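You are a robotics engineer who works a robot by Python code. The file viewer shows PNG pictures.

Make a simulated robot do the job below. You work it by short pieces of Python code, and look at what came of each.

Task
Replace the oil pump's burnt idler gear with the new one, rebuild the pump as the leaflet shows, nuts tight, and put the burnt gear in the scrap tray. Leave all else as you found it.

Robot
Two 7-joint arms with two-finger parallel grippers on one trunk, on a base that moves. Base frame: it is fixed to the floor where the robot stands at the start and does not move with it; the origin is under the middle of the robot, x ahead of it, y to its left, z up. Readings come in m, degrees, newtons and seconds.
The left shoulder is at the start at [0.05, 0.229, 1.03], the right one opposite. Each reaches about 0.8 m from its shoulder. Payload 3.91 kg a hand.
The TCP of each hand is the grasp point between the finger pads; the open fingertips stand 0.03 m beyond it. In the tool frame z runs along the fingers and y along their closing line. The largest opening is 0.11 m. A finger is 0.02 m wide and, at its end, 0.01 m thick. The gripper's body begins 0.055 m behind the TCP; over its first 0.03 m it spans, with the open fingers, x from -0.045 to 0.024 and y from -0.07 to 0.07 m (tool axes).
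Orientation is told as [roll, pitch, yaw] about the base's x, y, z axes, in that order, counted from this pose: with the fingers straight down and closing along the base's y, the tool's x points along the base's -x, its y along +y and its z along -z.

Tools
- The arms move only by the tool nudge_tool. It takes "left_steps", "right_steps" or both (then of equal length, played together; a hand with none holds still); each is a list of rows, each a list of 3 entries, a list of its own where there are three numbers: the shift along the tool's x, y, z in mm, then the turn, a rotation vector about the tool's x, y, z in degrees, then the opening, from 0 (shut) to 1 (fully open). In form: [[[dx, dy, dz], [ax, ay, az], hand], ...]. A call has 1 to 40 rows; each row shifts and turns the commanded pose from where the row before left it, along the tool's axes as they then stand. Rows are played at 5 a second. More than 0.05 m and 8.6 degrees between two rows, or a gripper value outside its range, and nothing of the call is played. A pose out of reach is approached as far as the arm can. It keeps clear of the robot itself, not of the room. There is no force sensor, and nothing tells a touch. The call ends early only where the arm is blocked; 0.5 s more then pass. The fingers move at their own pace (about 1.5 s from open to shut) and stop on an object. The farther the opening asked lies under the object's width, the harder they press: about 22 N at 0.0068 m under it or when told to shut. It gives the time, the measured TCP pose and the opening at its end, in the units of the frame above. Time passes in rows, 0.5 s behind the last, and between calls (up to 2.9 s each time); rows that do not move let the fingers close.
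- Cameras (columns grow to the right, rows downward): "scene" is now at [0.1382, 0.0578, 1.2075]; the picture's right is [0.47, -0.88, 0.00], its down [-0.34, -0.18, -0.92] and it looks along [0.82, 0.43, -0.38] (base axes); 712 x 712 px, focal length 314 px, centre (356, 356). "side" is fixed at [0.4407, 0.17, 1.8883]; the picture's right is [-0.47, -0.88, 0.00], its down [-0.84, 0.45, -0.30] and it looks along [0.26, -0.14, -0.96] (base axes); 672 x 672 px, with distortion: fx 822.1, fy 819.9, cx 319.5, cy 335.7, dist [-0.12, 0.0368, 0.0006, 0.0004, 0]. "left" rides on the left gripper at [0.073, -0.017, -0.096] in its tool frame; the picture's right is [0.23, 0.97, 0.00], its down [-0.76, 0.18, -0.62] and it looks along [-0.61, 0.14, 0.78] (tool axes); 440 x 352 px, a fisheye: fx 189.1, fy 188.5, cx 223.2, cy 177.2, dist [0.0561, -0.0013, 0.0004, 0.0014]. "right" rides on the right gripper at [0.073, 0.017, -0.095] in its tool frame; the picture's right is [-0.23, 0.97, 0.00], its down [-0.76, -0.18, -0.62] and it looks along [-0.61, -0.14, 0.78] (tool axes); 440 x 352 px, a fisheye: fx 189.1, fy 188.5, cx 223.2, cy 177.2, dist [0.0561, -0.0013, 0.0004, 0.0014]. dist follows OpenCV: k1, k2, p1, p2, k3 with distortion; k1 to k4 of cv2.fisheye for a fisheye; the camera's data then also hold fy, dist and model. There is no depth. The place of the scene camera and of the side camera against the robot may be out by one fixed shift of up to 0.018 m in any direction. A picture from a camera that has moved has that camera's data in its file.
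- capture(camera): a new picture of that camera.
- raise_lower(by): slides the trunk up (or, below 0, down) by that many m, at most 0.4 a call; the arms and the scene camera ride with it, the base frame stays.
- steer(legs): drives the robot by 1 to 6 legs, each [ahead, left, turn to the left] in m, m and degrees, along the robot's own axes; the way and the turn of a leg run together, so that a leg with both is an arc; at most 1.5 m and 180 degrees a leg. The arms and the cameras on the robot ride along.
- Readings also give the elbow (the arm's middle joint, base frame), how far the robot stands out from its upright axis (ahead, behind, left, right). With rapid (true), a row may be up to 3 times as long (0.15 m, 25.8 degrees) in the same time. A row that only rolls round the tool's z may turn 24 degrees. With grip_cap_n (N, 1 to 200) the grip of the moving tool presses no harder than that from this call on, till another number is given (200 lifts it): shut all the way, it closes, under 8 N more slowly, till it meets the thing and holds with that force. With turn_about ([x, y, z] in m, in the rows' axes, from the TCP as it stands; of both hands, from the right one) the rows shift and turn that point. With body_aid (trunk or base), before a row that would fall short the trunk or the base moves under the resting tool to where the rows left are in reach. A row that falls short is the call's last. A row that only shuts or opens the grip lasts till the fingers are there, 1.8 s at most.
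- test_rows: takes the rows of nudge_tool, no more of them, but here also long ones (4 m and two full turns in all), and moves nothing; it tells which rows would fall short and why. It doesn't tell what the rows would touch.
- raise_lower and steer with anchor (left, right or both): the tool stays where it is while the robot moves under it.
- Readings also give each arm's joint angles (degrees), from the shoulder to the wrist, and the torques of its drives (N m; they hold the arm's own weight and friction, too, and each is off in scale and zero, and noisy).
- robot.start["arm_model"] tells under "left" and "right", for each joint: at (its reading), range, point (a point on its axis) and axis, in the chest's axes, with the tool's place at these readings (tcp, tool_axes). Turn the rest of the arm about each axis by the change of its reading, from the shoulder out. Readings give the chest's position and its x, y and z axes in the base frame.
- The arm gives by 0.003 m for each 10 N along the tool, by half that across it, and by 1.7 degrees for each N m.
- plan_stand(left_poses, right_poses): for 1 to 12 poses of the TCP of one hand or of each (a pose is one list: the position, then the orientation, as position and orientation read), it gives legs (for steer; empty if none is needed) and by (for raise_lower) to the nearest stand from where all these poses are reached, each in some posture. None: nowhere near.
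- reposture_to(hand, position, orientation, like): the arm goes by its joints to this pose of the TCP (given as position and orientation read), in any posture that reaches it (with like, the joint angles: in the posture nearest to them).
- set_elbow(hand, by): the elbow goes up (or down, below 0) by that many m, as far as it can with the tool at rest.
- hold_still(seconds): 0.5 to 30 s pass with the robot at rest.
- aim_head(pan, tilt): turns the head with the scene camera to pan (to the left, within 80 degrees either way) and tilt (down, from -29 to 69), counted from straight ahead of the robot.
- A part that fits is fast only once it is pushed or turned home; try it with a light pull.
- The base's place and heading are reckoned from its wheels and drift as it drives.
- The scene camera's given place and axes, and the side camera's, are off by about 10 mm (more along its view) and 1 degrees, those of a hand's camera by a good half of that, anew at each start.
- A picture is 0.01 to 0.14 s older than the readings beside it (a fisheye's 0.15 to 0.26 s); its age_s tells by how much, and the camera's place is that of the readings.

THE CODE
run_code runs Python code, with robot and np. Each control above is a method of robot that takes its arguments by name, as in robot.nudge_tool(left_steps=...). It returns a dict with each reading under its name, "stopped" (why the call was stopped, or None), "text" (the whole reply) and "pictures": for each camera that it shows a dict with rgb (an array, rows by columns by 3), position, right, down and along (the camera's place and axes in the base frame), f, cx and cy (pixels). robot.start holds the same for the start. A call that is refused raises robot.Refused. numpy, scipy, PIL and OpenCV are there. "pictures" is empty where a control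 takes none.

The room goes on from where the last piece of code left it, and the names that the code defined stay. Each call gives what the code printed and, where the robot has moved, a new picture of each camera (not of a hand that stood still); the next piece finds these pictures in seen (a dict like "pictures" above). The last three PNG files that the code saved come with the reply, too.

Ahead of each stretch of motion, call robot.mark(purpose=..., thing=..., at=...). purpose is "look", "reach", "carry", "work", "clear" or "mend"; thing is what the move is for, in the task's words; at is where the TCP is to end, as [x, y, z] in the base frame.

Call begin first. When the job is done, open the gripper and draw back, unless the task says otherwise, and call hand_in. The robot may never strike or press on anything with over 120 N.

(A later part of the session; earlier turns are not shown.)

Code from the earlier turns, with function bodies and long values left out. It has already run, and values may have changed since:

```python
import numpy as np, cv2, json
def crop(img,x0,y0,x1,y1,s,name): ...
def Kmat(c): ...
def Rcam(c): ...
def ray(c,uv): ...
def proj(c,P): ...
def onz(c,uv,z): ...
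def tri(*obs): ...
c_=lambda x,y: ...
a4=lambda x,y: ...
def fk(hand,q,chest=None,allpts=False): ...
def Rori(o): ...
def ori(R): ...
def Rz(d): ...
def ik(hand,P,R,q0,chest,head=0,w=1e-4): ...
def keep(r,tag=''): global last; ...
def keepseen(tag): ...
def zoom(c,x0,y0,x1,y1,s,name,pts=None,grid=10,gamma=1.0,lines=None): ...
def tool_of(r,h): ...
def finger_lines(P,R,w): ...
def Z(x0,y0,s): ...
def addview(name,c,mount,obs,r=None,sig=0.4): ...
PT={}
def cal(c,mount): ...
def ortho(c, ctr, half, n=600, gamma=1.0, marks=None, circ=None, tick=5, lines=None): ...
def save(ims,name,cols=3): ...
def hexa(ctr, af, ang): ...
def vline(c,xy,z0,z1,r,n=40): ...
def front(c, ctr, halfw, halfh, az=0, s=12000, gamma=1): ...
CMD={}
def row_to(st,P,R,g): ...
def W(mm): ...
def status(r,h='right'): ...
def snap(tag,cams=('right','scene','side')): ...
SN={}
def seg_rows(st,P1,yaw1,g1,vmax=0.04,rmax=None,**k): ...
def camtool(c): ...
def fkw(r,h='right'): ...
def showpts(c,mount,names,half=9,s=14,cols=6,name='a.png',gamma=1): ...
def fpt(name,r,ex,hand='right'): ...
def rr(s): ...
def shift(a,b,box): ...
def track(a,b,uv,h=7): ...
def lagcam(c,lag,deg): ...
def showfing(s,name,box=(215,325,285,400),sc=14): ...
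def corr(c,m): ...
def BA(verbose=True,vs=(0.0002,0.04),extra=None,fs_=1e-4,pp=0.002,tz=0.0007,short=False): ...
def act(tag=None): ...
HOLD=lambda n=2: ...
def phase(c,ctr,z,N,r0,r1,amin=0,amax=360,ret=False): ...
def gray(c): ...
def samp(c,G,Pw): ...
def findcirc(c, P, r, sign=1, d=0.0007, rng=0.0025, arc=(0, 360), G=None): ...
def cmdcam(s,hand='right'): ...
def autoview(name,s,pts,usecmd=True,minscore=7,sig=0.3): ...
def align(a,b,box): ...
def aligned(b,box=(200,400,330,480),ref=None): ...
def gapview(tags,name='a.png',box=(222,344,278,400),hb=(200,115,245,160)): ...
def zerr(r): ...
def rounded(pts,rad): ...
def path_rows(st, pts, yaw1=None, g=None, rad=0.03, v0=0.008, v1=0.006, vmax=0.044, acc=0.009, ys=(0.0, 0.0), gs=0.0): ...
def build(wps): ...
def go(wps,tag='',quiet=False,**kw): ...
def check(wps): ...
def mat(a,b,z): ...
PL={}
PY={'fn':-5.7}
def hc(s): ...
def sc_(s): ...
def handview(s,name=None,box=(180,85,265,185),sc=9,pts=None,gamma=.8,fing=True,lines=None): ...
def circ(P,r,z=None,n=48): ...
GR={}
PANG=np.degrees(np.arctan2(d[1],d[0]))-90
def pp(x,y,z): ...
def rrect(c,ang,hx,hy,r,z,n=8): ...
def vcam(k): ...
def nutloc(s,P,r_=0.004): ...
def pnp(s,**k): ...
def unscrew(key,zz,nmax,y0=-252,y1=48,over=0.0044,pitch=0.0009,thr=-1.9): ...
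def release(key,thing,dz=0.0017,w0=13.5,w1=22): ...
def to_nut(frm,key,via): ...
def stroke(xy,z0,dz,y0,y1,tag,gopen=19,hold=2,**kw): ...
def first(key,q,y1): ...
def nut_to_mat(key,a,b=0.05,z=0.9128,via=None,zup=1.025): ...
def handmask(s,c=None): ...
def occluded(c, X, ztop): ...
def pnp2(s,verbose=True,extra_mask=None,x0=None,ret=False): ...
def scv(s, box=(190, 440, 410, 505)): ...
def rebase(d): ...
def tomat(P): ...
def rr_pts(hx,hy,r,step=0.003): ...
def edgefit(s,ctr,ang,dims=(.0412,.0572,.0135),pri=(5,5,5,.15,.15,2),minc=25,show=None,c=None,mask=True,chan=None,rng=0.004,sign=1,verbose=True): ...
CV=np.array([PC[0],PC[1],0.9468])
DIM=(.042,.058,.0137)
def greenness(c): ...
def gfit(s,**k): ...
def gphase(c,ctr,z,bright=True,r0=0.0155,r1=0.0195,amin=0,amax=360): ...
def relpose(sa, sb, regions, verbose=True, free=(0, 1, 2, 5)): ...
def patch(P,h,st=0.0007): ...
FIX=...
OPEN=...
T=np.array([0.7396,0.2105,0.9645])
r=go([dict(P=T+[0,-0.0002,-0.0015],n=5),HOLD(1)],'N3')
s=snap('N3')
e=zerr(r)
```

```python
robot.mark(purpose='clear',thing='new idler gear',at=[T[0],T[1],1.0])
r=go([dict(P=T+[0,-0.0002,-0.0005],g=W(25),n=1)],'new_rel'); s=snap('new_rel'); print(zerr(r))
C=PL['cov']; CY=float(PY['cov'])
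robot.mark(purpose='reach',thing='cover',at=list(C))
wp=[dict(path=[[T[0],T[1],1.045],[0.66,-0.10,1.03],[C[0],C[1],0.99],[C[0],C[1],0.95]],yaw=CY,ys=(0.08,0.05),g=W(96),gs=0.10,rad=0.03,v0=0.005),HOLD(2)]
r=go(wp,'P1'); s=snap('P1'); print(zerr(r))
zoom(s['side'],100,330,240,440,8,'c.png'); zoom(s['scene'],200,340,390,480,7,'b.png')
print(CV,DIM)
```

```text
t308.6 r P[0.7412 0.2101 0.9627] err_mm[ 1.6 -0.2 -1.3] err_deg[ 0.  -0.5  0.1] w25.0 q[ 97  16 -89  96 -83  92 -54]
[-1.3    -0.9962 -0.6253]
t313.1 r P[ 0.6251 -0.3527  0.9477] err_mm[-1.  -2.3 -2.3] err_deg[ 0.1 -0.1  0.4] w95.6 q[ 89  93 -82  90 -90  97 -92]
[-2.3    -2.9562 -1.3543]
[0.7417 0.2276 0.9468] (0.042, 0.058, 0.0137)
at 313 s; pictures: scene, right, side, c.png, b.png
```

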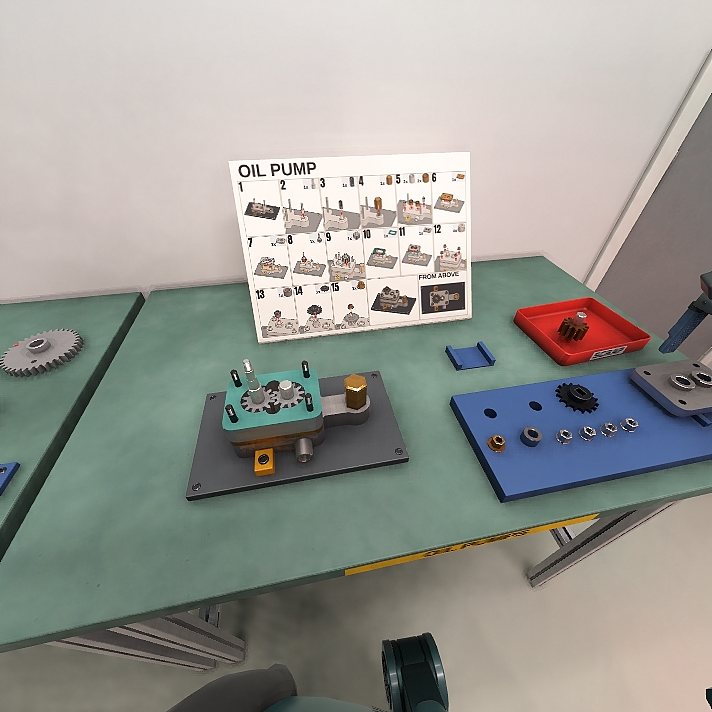

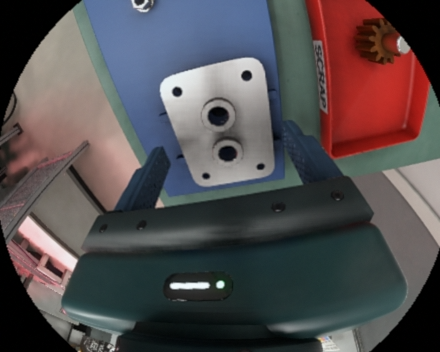

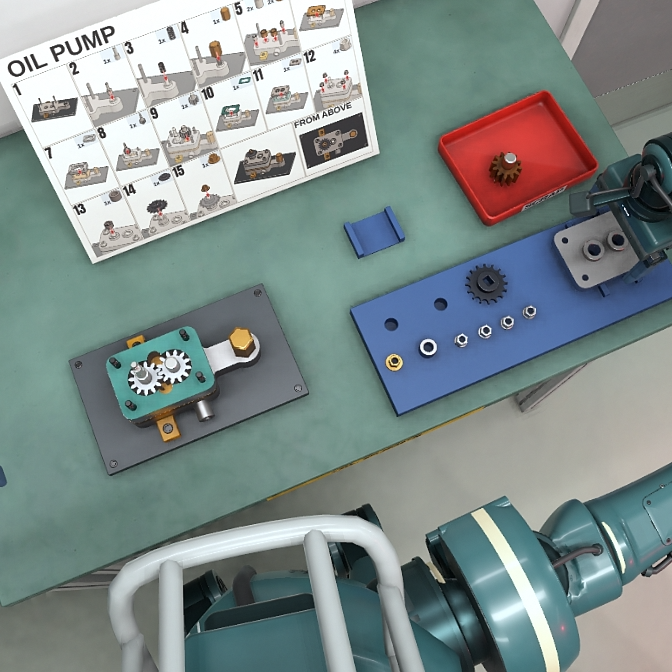

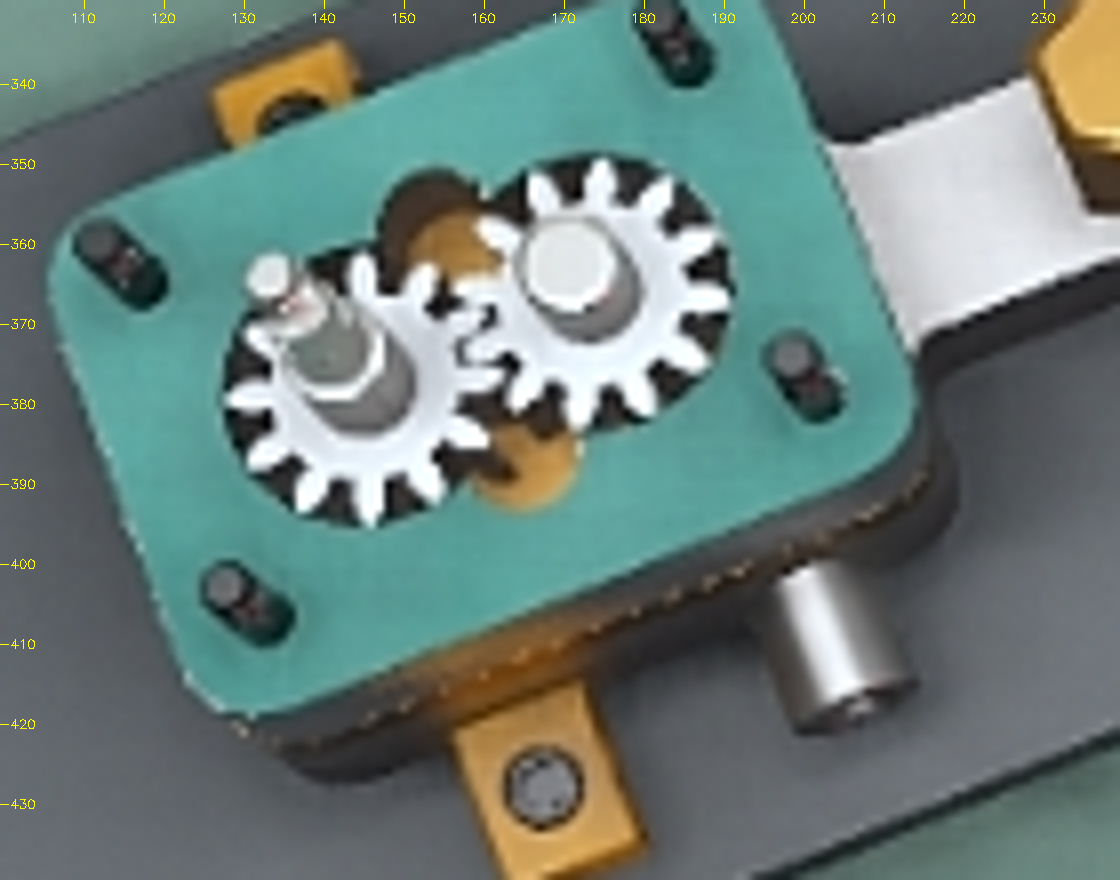

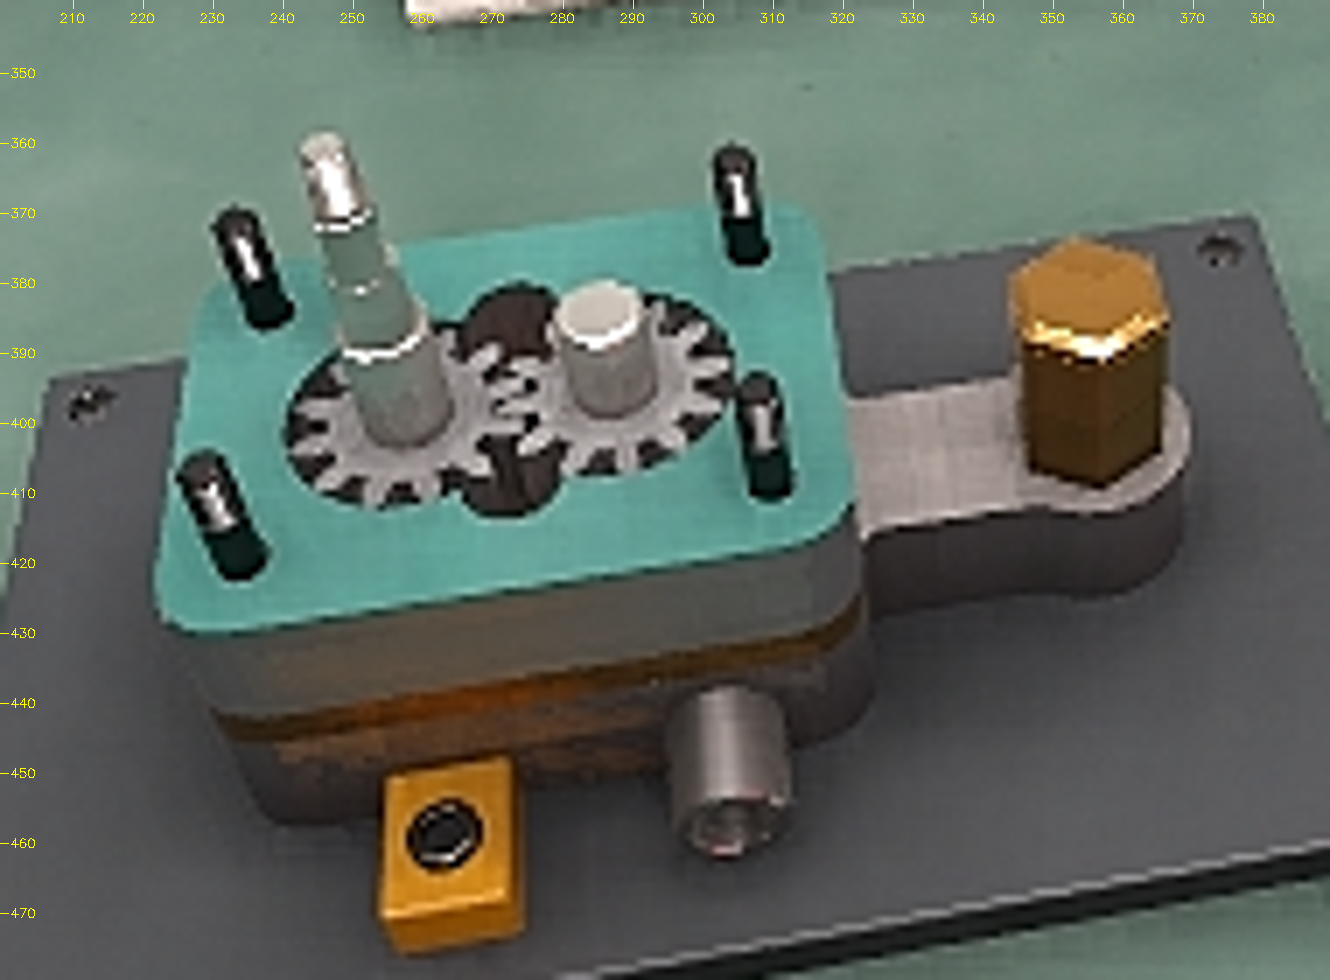

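```python
off=CV-GR['cov']; print(off)
for k in ['K1']: edgefit(SN[k],CV,PANG,DIM)
for k in ['K2','K3','K3b','K4','K5','K6','K7','cov_rel']:
    print(k,end=''); edgefit(SN[k],SN[k]['cmd']['right']['P']+off,PANG,DIM)
x=edgefit(SN['P1'],C+off,PANG,DIM,show=((150,45,290,200),6,'a.png'))
```

```text
[ 0.0004  0.     -0.0182]
   edgefit n 119 object-expected [-2.35 -1.68 -2.89  0.24  0.04 -0.5 ] med res 0.11
K2   edgefit n 61 object-expected [-0.52  0.53 -1.23  0.38  0.   -0.14] med res 0.09
K3   edgefit n 61 object-expected [-0.57  0.63 -1.07  0.22  0.   -0.12] med res 0.12
K3b   edgefit n 60 object-expected [-0.58  0.59 -1.14  0.08  0.01 -0.07] med res 0.09
K4   edgefit n 58 object-expected [-0.55  0.52 -1.09  0.09  0.01 -0.13] med res 0.08
K5   edgefit n 63 object-expected [-0.51  0.62 -1.17  0.28 -0.   -0.18] med res 0.08
K6   edgefit n 63 object-expected [-0.5   0.61 -1.09  0.21  0.   -0.16] med res 0.08
K7   edgefit n 63 object-expected [-0.49  0.63 -1.11  0.26 -0.01 -0.16] med res 0.09
cov_rel   edgefit n 72 object-expected [-0.46  0.49  0.05  0.07 -0.   -0.14] med res 0.09
   edgefit n 124 object-expected [ 0.98  0.92  0.11  0.09  0.03 -0.44] med res 0.10
at 313 s; pictures: a.png
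```

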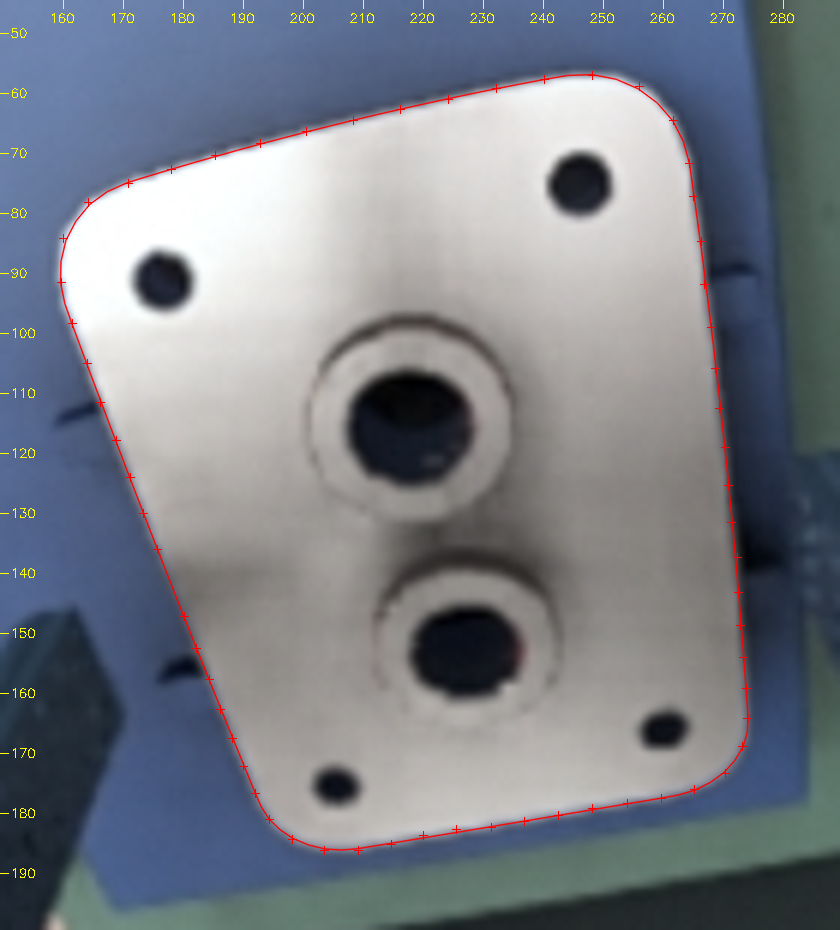

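```python
rebase([-1.4,-0.4,-1.0])
r=go([dict(path=[C],yaw=CY-0.2,g=W(92),v0=0.006,v1=0.003),dict(g=0,n=1),HOLD(1)],'P2'); s=snap('P2'); print(zerr(r),r['right_joint torques'])
x=edgefit(s,C+off,PANG-0.2,DIM,show=((130,45,310,210),5,'a.png'))
```

```text
t315.0 r P[ 0.6287 -0.352   0.9175] err_mm[ 2.6 -1.6 -2.5] err_deg[0.1 0.1 0.2] w83.8 q[ 86  93 -84  90 -90  92 -92]
[-2.5    -1.5219 -0.5982] [4.07, 1.9, 6.1, 0.31, 0.06, -0.1, -0.01]
   edgefit n 62 object-expected [-0.38  1.26 -0.33  0.02 -0.    0.06] med res 0.06
at 315 s; pictures: scene, right, side, a.png
```

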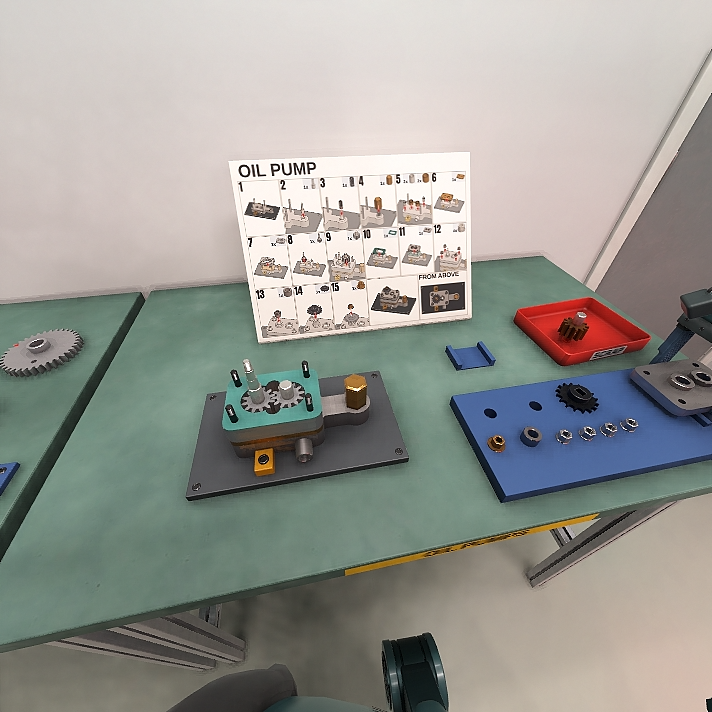

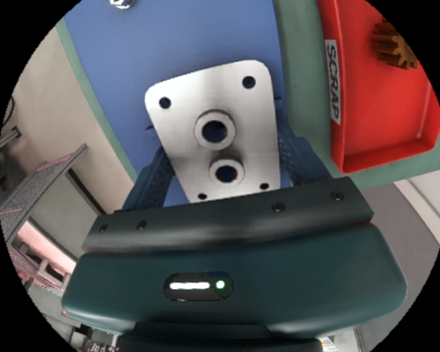

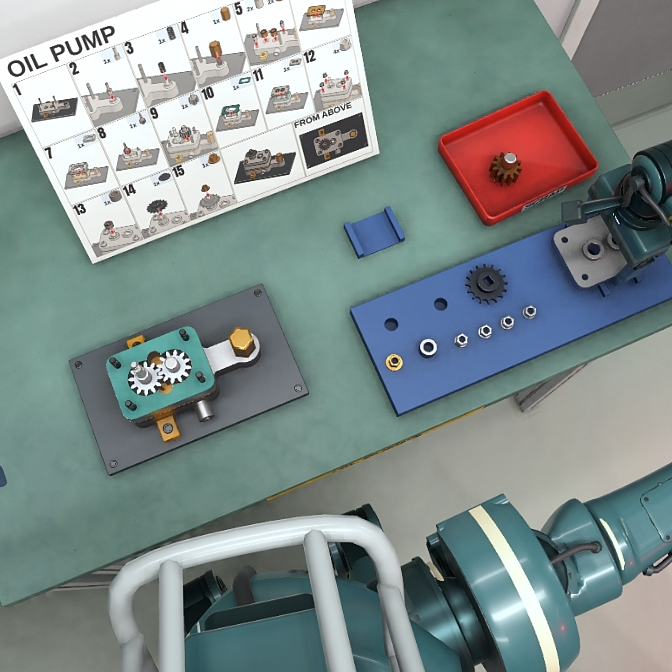

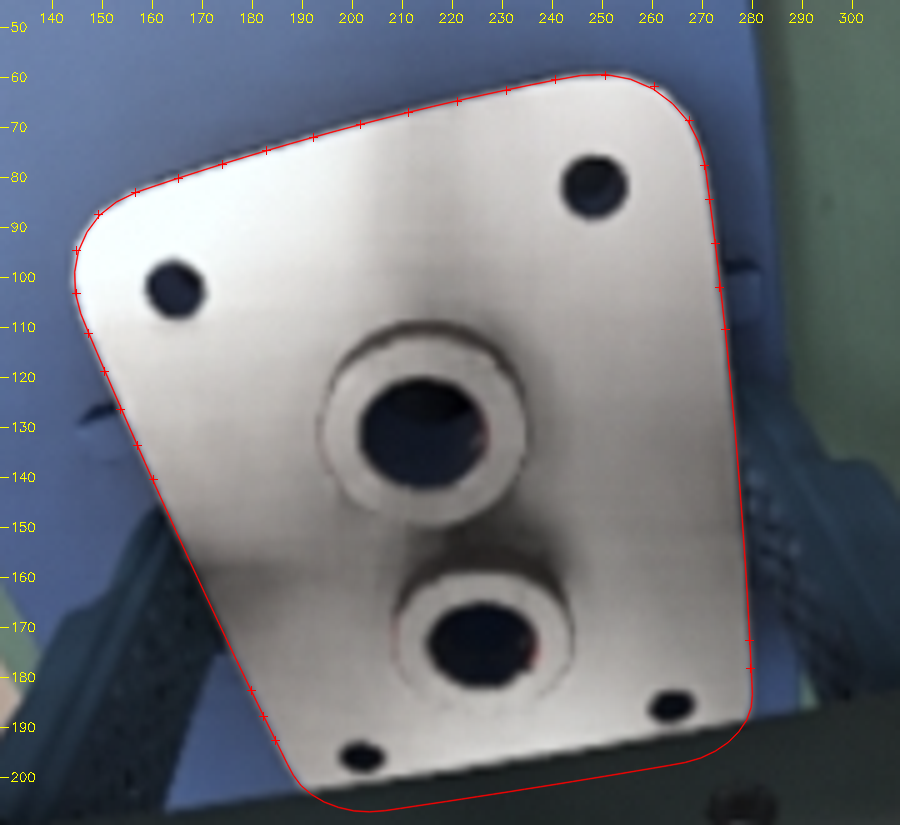

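```python
TC=GR['cov']+np.array([-0.0001,-0.0007,-0.0008]); CY2=CY-0.2
robot.mark(purpose='carry',thing='cover',at=list(TC))
wp=[dict(path=[C+[0,0,0.075],[0.68,-0.03,1.055],[TC[0],TC[1],1.065],[TC[0],TC[1],1.036]],yaw=CY2,rad=0.03,v0=0.004,v1=0.004,vmax=0.04,acc=0.007),HOLD(2)]
r=go(wp,'P3'); s=snap('P3'); print(zerr(r),r['right_joint torques'])
x=edgefit(s,CMD['right']['P']+off,PANG-0.2,DIM)
print(OPEN[:2],len(OPEN),len(FIX))
for k in ['K4','K3b']: relpose(SN[k],s,FIX)
pnp(s); pnp(SN['K4']); pnp(SN['K3b'])
save([handview(SN[k],None,box=(110,10,330,215),sc=3.3,fing=False) for k in ['K4','P3']],'a.png',2)
```

```text
t320.1 r P[0.7424 0.2283 1.036 ] err_mm[1.2 1.4 0. ] err_deg[0.  0.2 0.2] w83.8 q[105  12 -86  89 -75  97 -10]
[ 0.     -0.5738 -0.8441] [11.03, 1.49, 6.77, -1.35, 0.01, 0.07, 0.0]
   edgefit n 57 object-expected [-0.41  1.27 -0.16 -0.01  0.01  0.04] med res 0.10
[array([[0.6742, 0.3229, 0.8722],
       [0.6749, 0.3229, 0.8722],
       [0.6756, 0.3229, 0.8722],
       ...,
       [0.6903, 0.3404, 0.8722],
       [0.691 , 0.3404, 0.8722],
       [0.6917, 0.3404, 0.8722]], shape=(676, 3)), array([[0.6505, 0.0778, 0.8721],
       [0.6512, 0.0778, 0.8721],
       [0.6519, 0.0778, 0.8721],
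       ...,
       [0.6666, 0.0953, 0.8721],
       [0.6673, 0.0953, 0.8721],
       [0.668 , 0.0953, 0.8721]], shape=(676, 3))] 18 10
   relpose 9 [ 0.21  0.47  5.06 -0.11] rms 0.19
   relpose 5 [-2.5   2.49  0.97 -0.42] rms 0.86
   pnp ['nNL', 'nFL', 'clamp'] [  0.52  -2.13 -14.99] rms 3.54
at 320 s; pictures: scene, right, side, a.png
```

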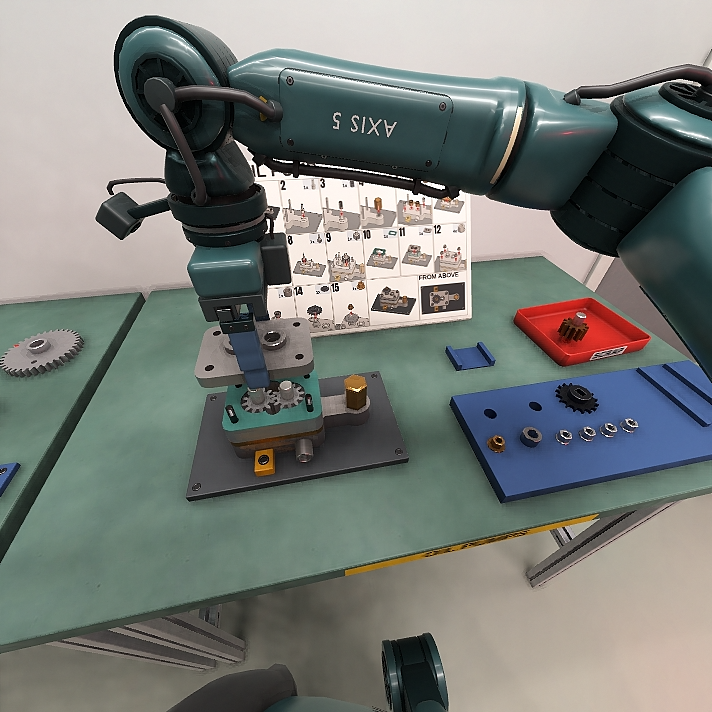

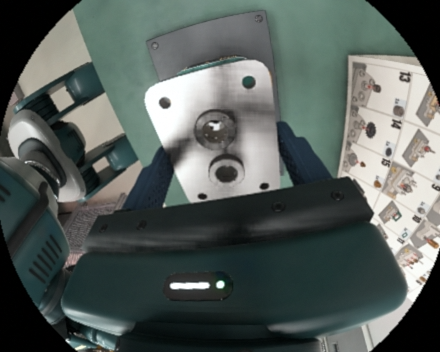

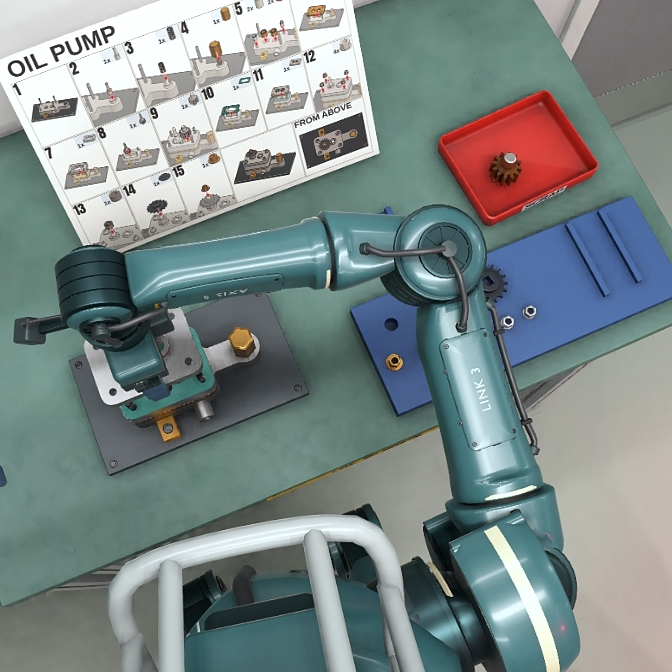

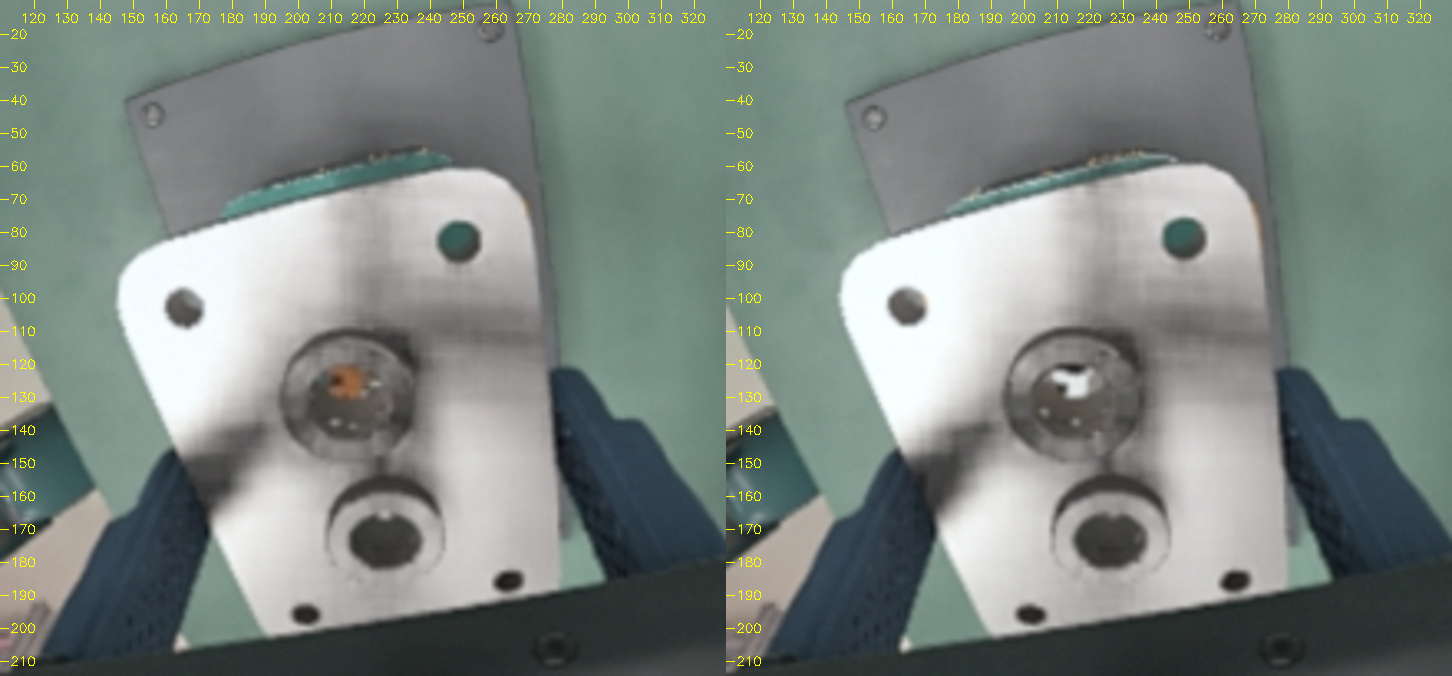

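```python
print([np.round(R_.mean(0),3) for R_ in FIX])
def patch(p,h=0.009,d=0.0007):
    t=np.arange(-h,h,d); X,Y=np.meshgrid(t,t); return np.stack([p[0]+X.ravel(),p[1]+Y.ravel(),np.full(X.size,p[2])],1)
LEFT=[patch(PT[k]) for k in ['sNL','sFL','pNL','pFL']]+[patch((PT['pNL']*a+PT['pFL']*(1-a))) for a in (.25,.5,.75)]+[patch(PT['pNL']*.85+PT['pNR']*.15),patch(PT['pFL']*.85+PT['pFR']*.15),patch(PT['pFL']*.7+PT['pFR']*.3)]
for k in ['K2','K3','K3b','K4']:
    print(k); relpose(SN[k],s,LEFT); relpose(SN['K2'],SN[k],LEFT)
```

```text
[array([0.683, 0.332, 0.872]), array([0.659, 0.087, 0.872]), array([0.819, 0.319, 0.872]), array([0.795, 0.074, 0.872]), array([0.687, 0.252, 0.888]), array([0.8  , 0.241, 0.887]), array([0.674, 0.343, 0.871]), array([0.648, 0.077, 0.871]), array([0.83 , 0.328, 0.871]), array([0.805, 0.063, 0.871])]
K2
   relpose 8 [-0.15  2.47 -2.07 -0.15] rms 0.33
   relpose 8 [-0. -0.  0. -0.] rms 0.00
K3
   relpose 8 [-0.12  2.58  0.95 -0.19] rms 0.31
   relpose 8 [-0.25 -0.1  -2.23 -0.09] rms 0.20
K3b
   relpose 9 [-1.88  2.53  1.41 -0.2 ] rms 0.23
   relpose 8 [ 1.79 -0.05 -2.65  0.07] rms 0.25
K4
   relpose 10 [ 0.35  1.19  1.73 -0.1 ] rms 0.18
   relpose 8 [-0.48  1.28 -3.99 -0.04] rms 0.35
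at 320 s; pictures: none, as the robot has not moved
```

```python
rebase([-0.1,2.0,0])
r=go([dict(P=[TC[0],TC[1],1.028],n=2),dict(path=[[TC[0],TC[1],0.9955]],v0=0.005,v1=0.003,vmax=0.006),HOLD(2)],'P4'); s=snap('P4'); print(zerr(r),r['right_joint torques'])
x=edgefit(s,CMD['right']['P']+off,PANG-0.2,DIM)
for k in ['K2','K3','K3b']: relpose(SN[k],s,LEFT)
save([handview(SN[k],None,box=(110,10,330,215),sc=3.3,fing=False) for k in ['K3b','P4']],'a.png',2)
zoom(s['scene'],190,330,350,470,7,'b.png')
```

```text
t322.1 r P[0.7427 0.2252 0.995 ] err_mm[ 1.5 -1.7 -0.5] err_deg[0.2 0.1 0. ] w83.8 q[102  13 -88  92 -78  94  -9]
[-0.5     0.4989 -0.8405] [10.13, 1.16, 6.67, -1.03, -0.04, 0.07, -0.06]
   edgefit n 59 object-expected [-0.45  1.33 -0.36 -0.05  0.01  0.12] med res 0.07
   relpose 8 [ 0.32 -0.37  0.42  0.02] rms 0.28
   relpose 8 [ 0.43 -0.24  2.91  0.03] rms 0.23
   relpose 9 [-1.5  -0.32  3.25 -0.07] rms 0.15
at 322 s; pictures: scene, right, side, a.png, b.png
```

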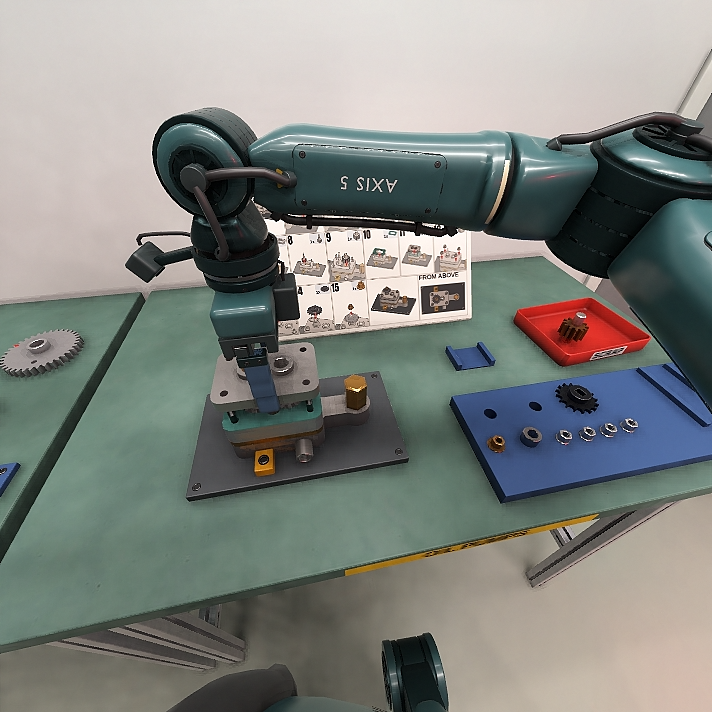

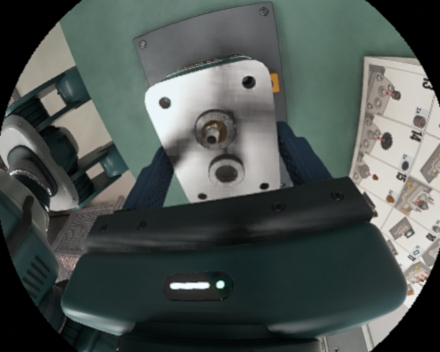

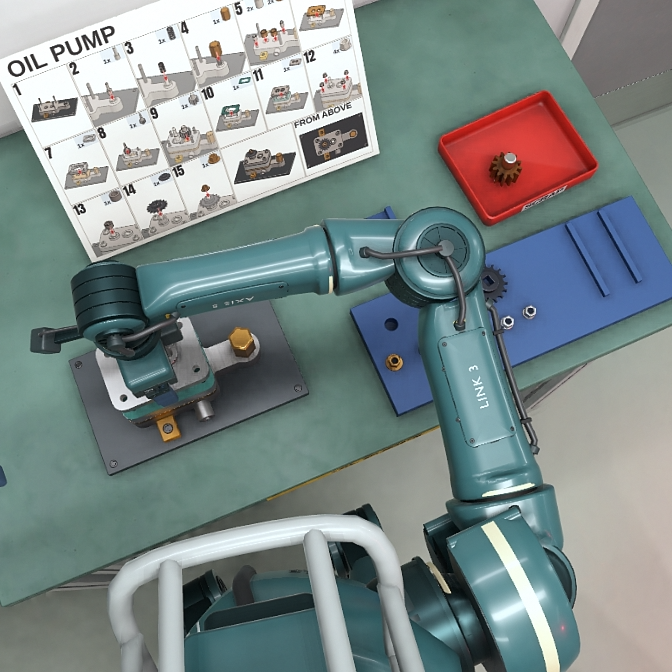

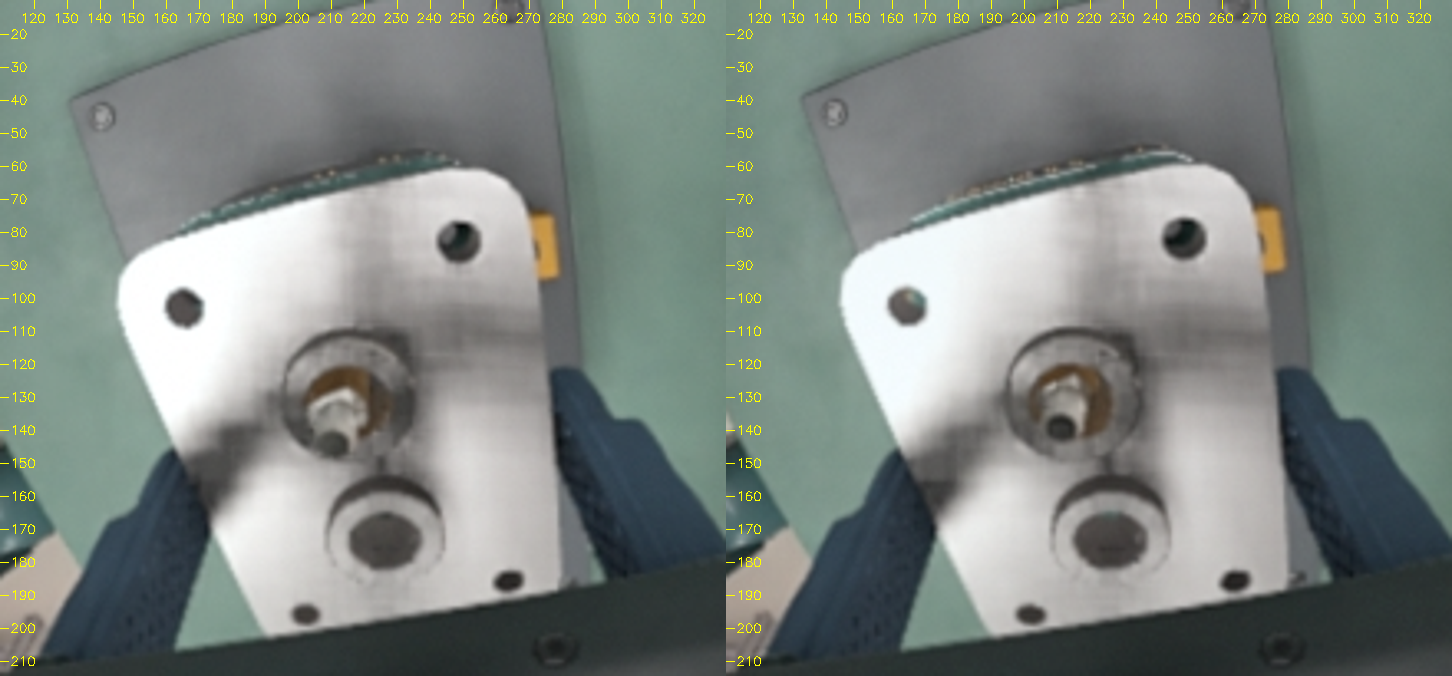

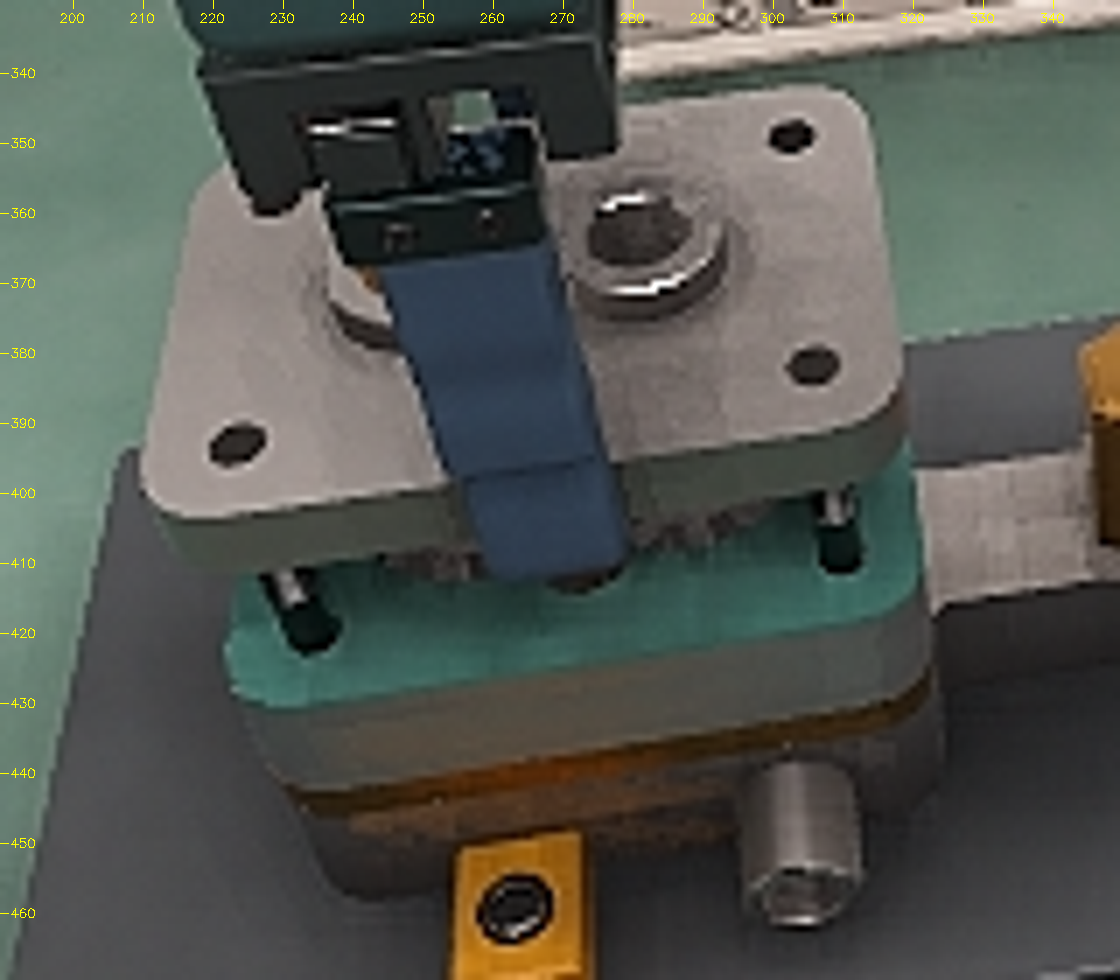

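```python
rebase([0.3,-0.2,0])
r=go([dict(P=[TC[0],TC[1],0.9825],n=6),HOLD(1)],'P5'); s=snap('P5'); e=zerr(r); print(e,r['right_joint torques'])
x=edgefit(s,CMD['right']['P']+off,PANG-0.2,DIM); y=relpose(SN['K2'],s,LEFT)
if e.mean()<0.8 and x[2]<0.4 and abs(x[3])<0.7:
    r=go([dict(P=[TC[0],TC[1],0.975],n=4),HOLD(1)],'P6'); s=snap('P6'); e=zerr(r); print(e,r['right_joint torques'])
    x=edgefit(s,CMD['right']['P']+off,PANG-0.2,DIM); y=relpose(SN['K2'],s,LEFT)
save([handview(SN['K3'],None,box=(110,10,330,215),sc=3.3,fing=False),handview(s,None,box=(110,10,330,215),sc=3.3,fing=False)],'a.png',2)
zoom(s['scene'],190,330,350,470,7,'b.png')
```

```text
t323.6 r P[0.7427 0.2251 0.9821] err_mm[ 1.5 -1.8 -0.4] err_deg[-0.1  0.3 -0.1] w83.8 q[100  13 -89  93 -79  93  -9]
[-0.4     0.0134 -0.4822] [10.26, 1.36, 6.47, -1.25, -0.38, 0.09, -0.03]
   edgefit n 60 object-expected [-0.45  1.36 -0.2   0.03 -0.    0.1 ] med res 0.08
   relpose 8 [-0.82 -0.12  0.78 -0.2 ] rms 0.23
t324.7 r P[0.7421 0.2254 0.9763] err_mm[ 0.9 -1.5  1.3] err_deg[ 0.   0.2 -0.1] w83.8 q[100  13 -90  93 -80  92  -9]
[1.3    1.7341 0.1863] [10.18, 1.98, 5.94, -1.25, -0.44, 0.01, -0.03]
   edgefit n 60 object-expected [-0.47  1.35 -0.25 -0.02  0.01  0.09] med res 0.09
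   relpose 8 [-0.67 -0.2   1.91 -0.15] rms 0.22
at 325 s; pictures: scene, right, side, a.png, b.png
```

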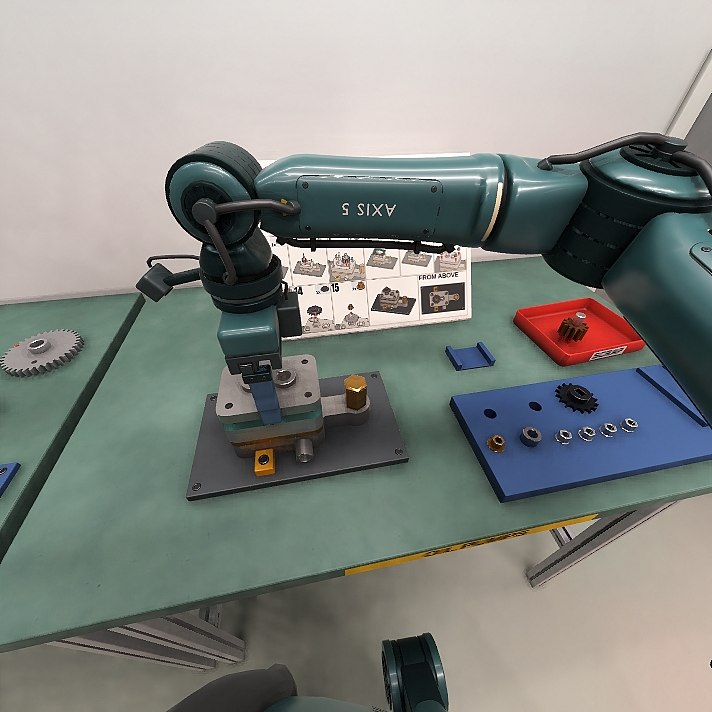

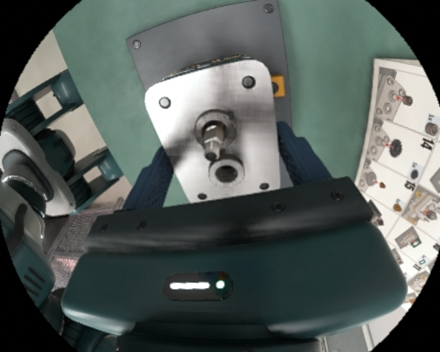

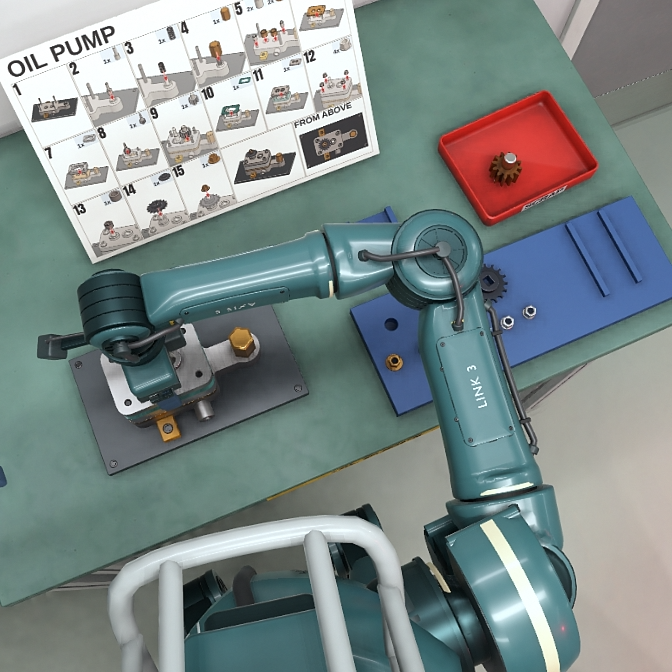

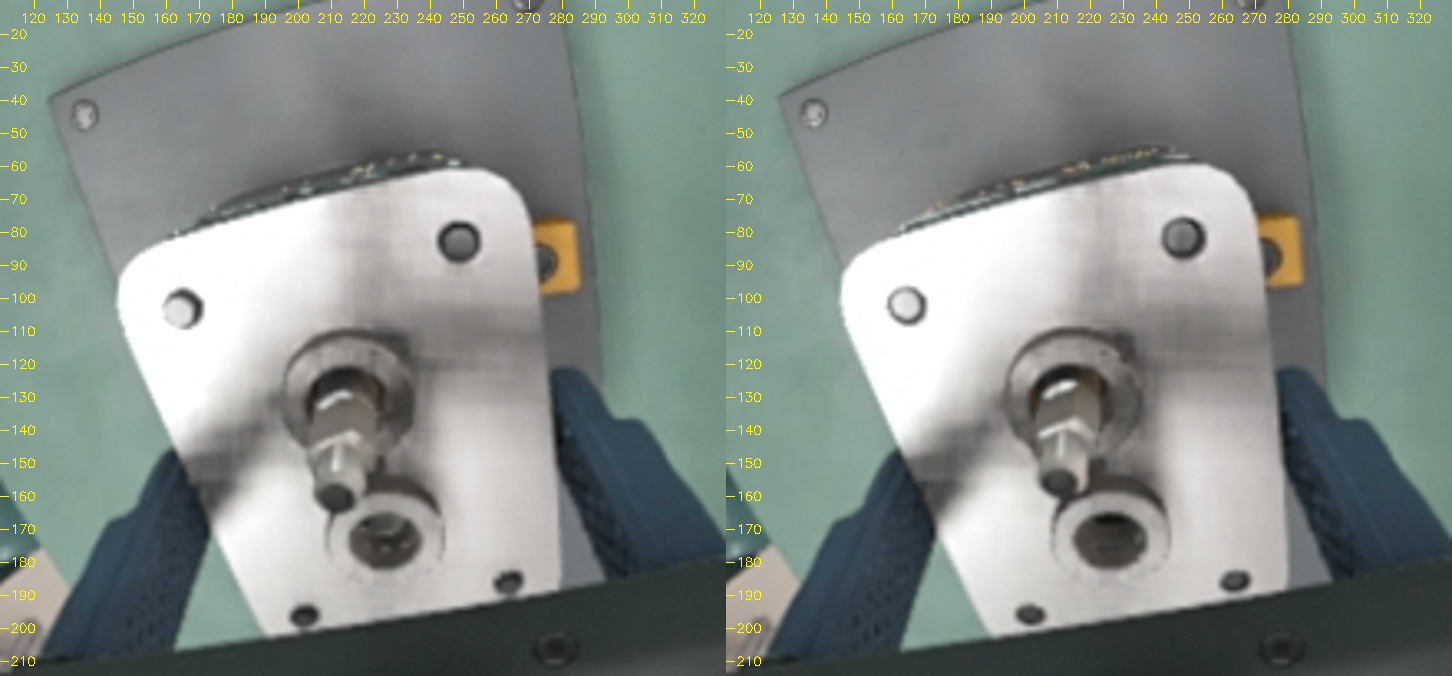

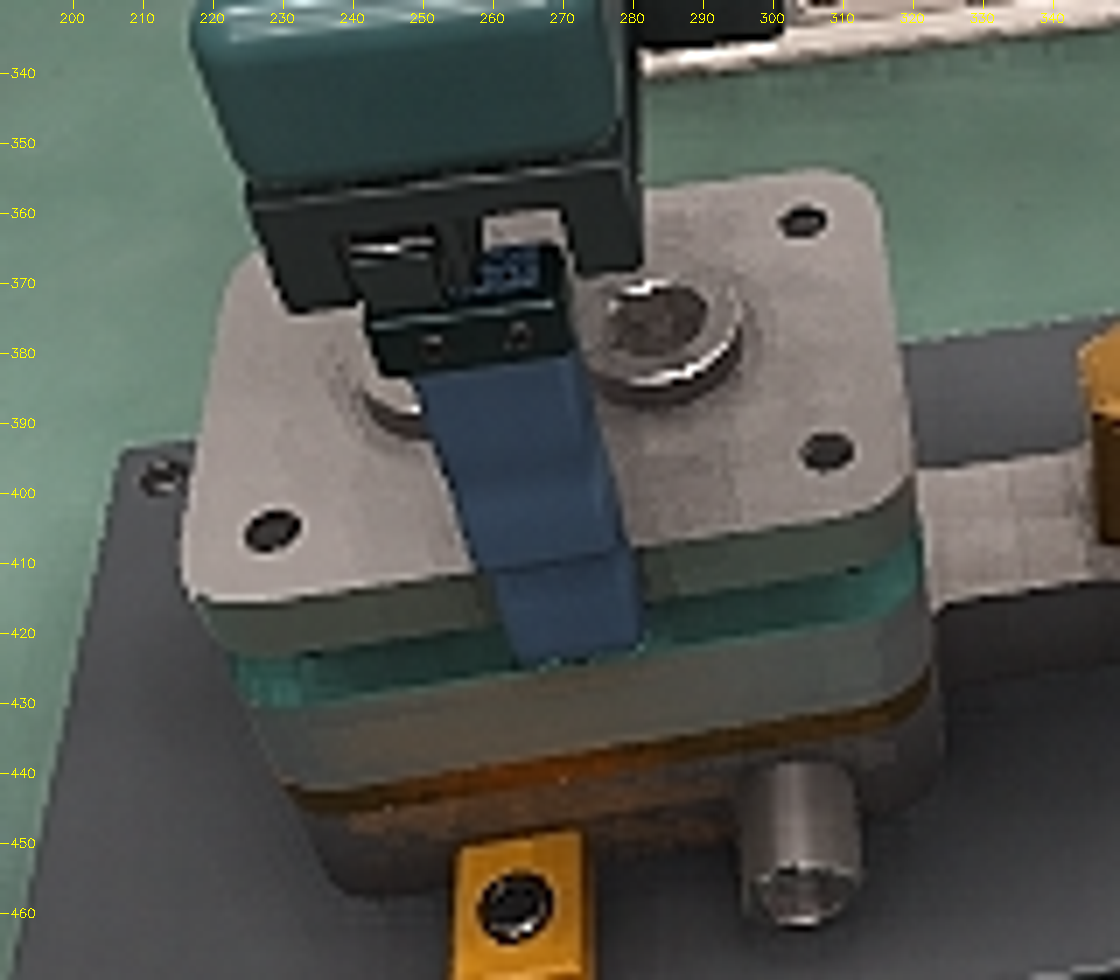

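```python
r=go([dict(P=[TC[0]+0.0003,TC[1],0.9625],n=6),HOLD(1)],'P7'); s=snap('P7'); e=zerr(r); print(e,r['right_joint torques'])
x=edgefit(s,CMD['right']['P']+off,PANG-0.2,DIM); y=relpose(SN['K2'],s,LEFT)
print('cover top vs seated, mm', (0.9625-0.965)*1000+y[2]+x[2]+1.23)
save([handview(SN['K2'],None,box=(110,10,330,215),sc=3.3,fing=False),handview(s,None,box=(110,10,330,215),sc=3.3,fing=False)],'a.png',2)
save([zoom(SN[k]['scene'],205,355,335,465,5.5,None) for k in ['K2','P7']],'b.png',2)
```

```text
t326.2 r P[0.743  0.2256 0.9643] err_mm[ 1.5 -1.3  1.8] err_deg[ 0.3  0.1 -0.1] w83.8 q[ 99  14 -90  94 -81  91  -8]
[1.8    0.9217 0.058 ] [10.56, 2.4, 5.79, -1.52, -0.49, 0.36, -0.02]
   edgefit n 60 object-expected [-0.46  1.33 -0.27 -0.05  0.01  0.05] med res 0.12
   relpose 8 [-1.02 -0.03  2.47 -0.14] rms 0.16
cover top vs seated, mm 0.9322944575281936
at 326 s; pictures: scene, right, side, a.png, b.png
```

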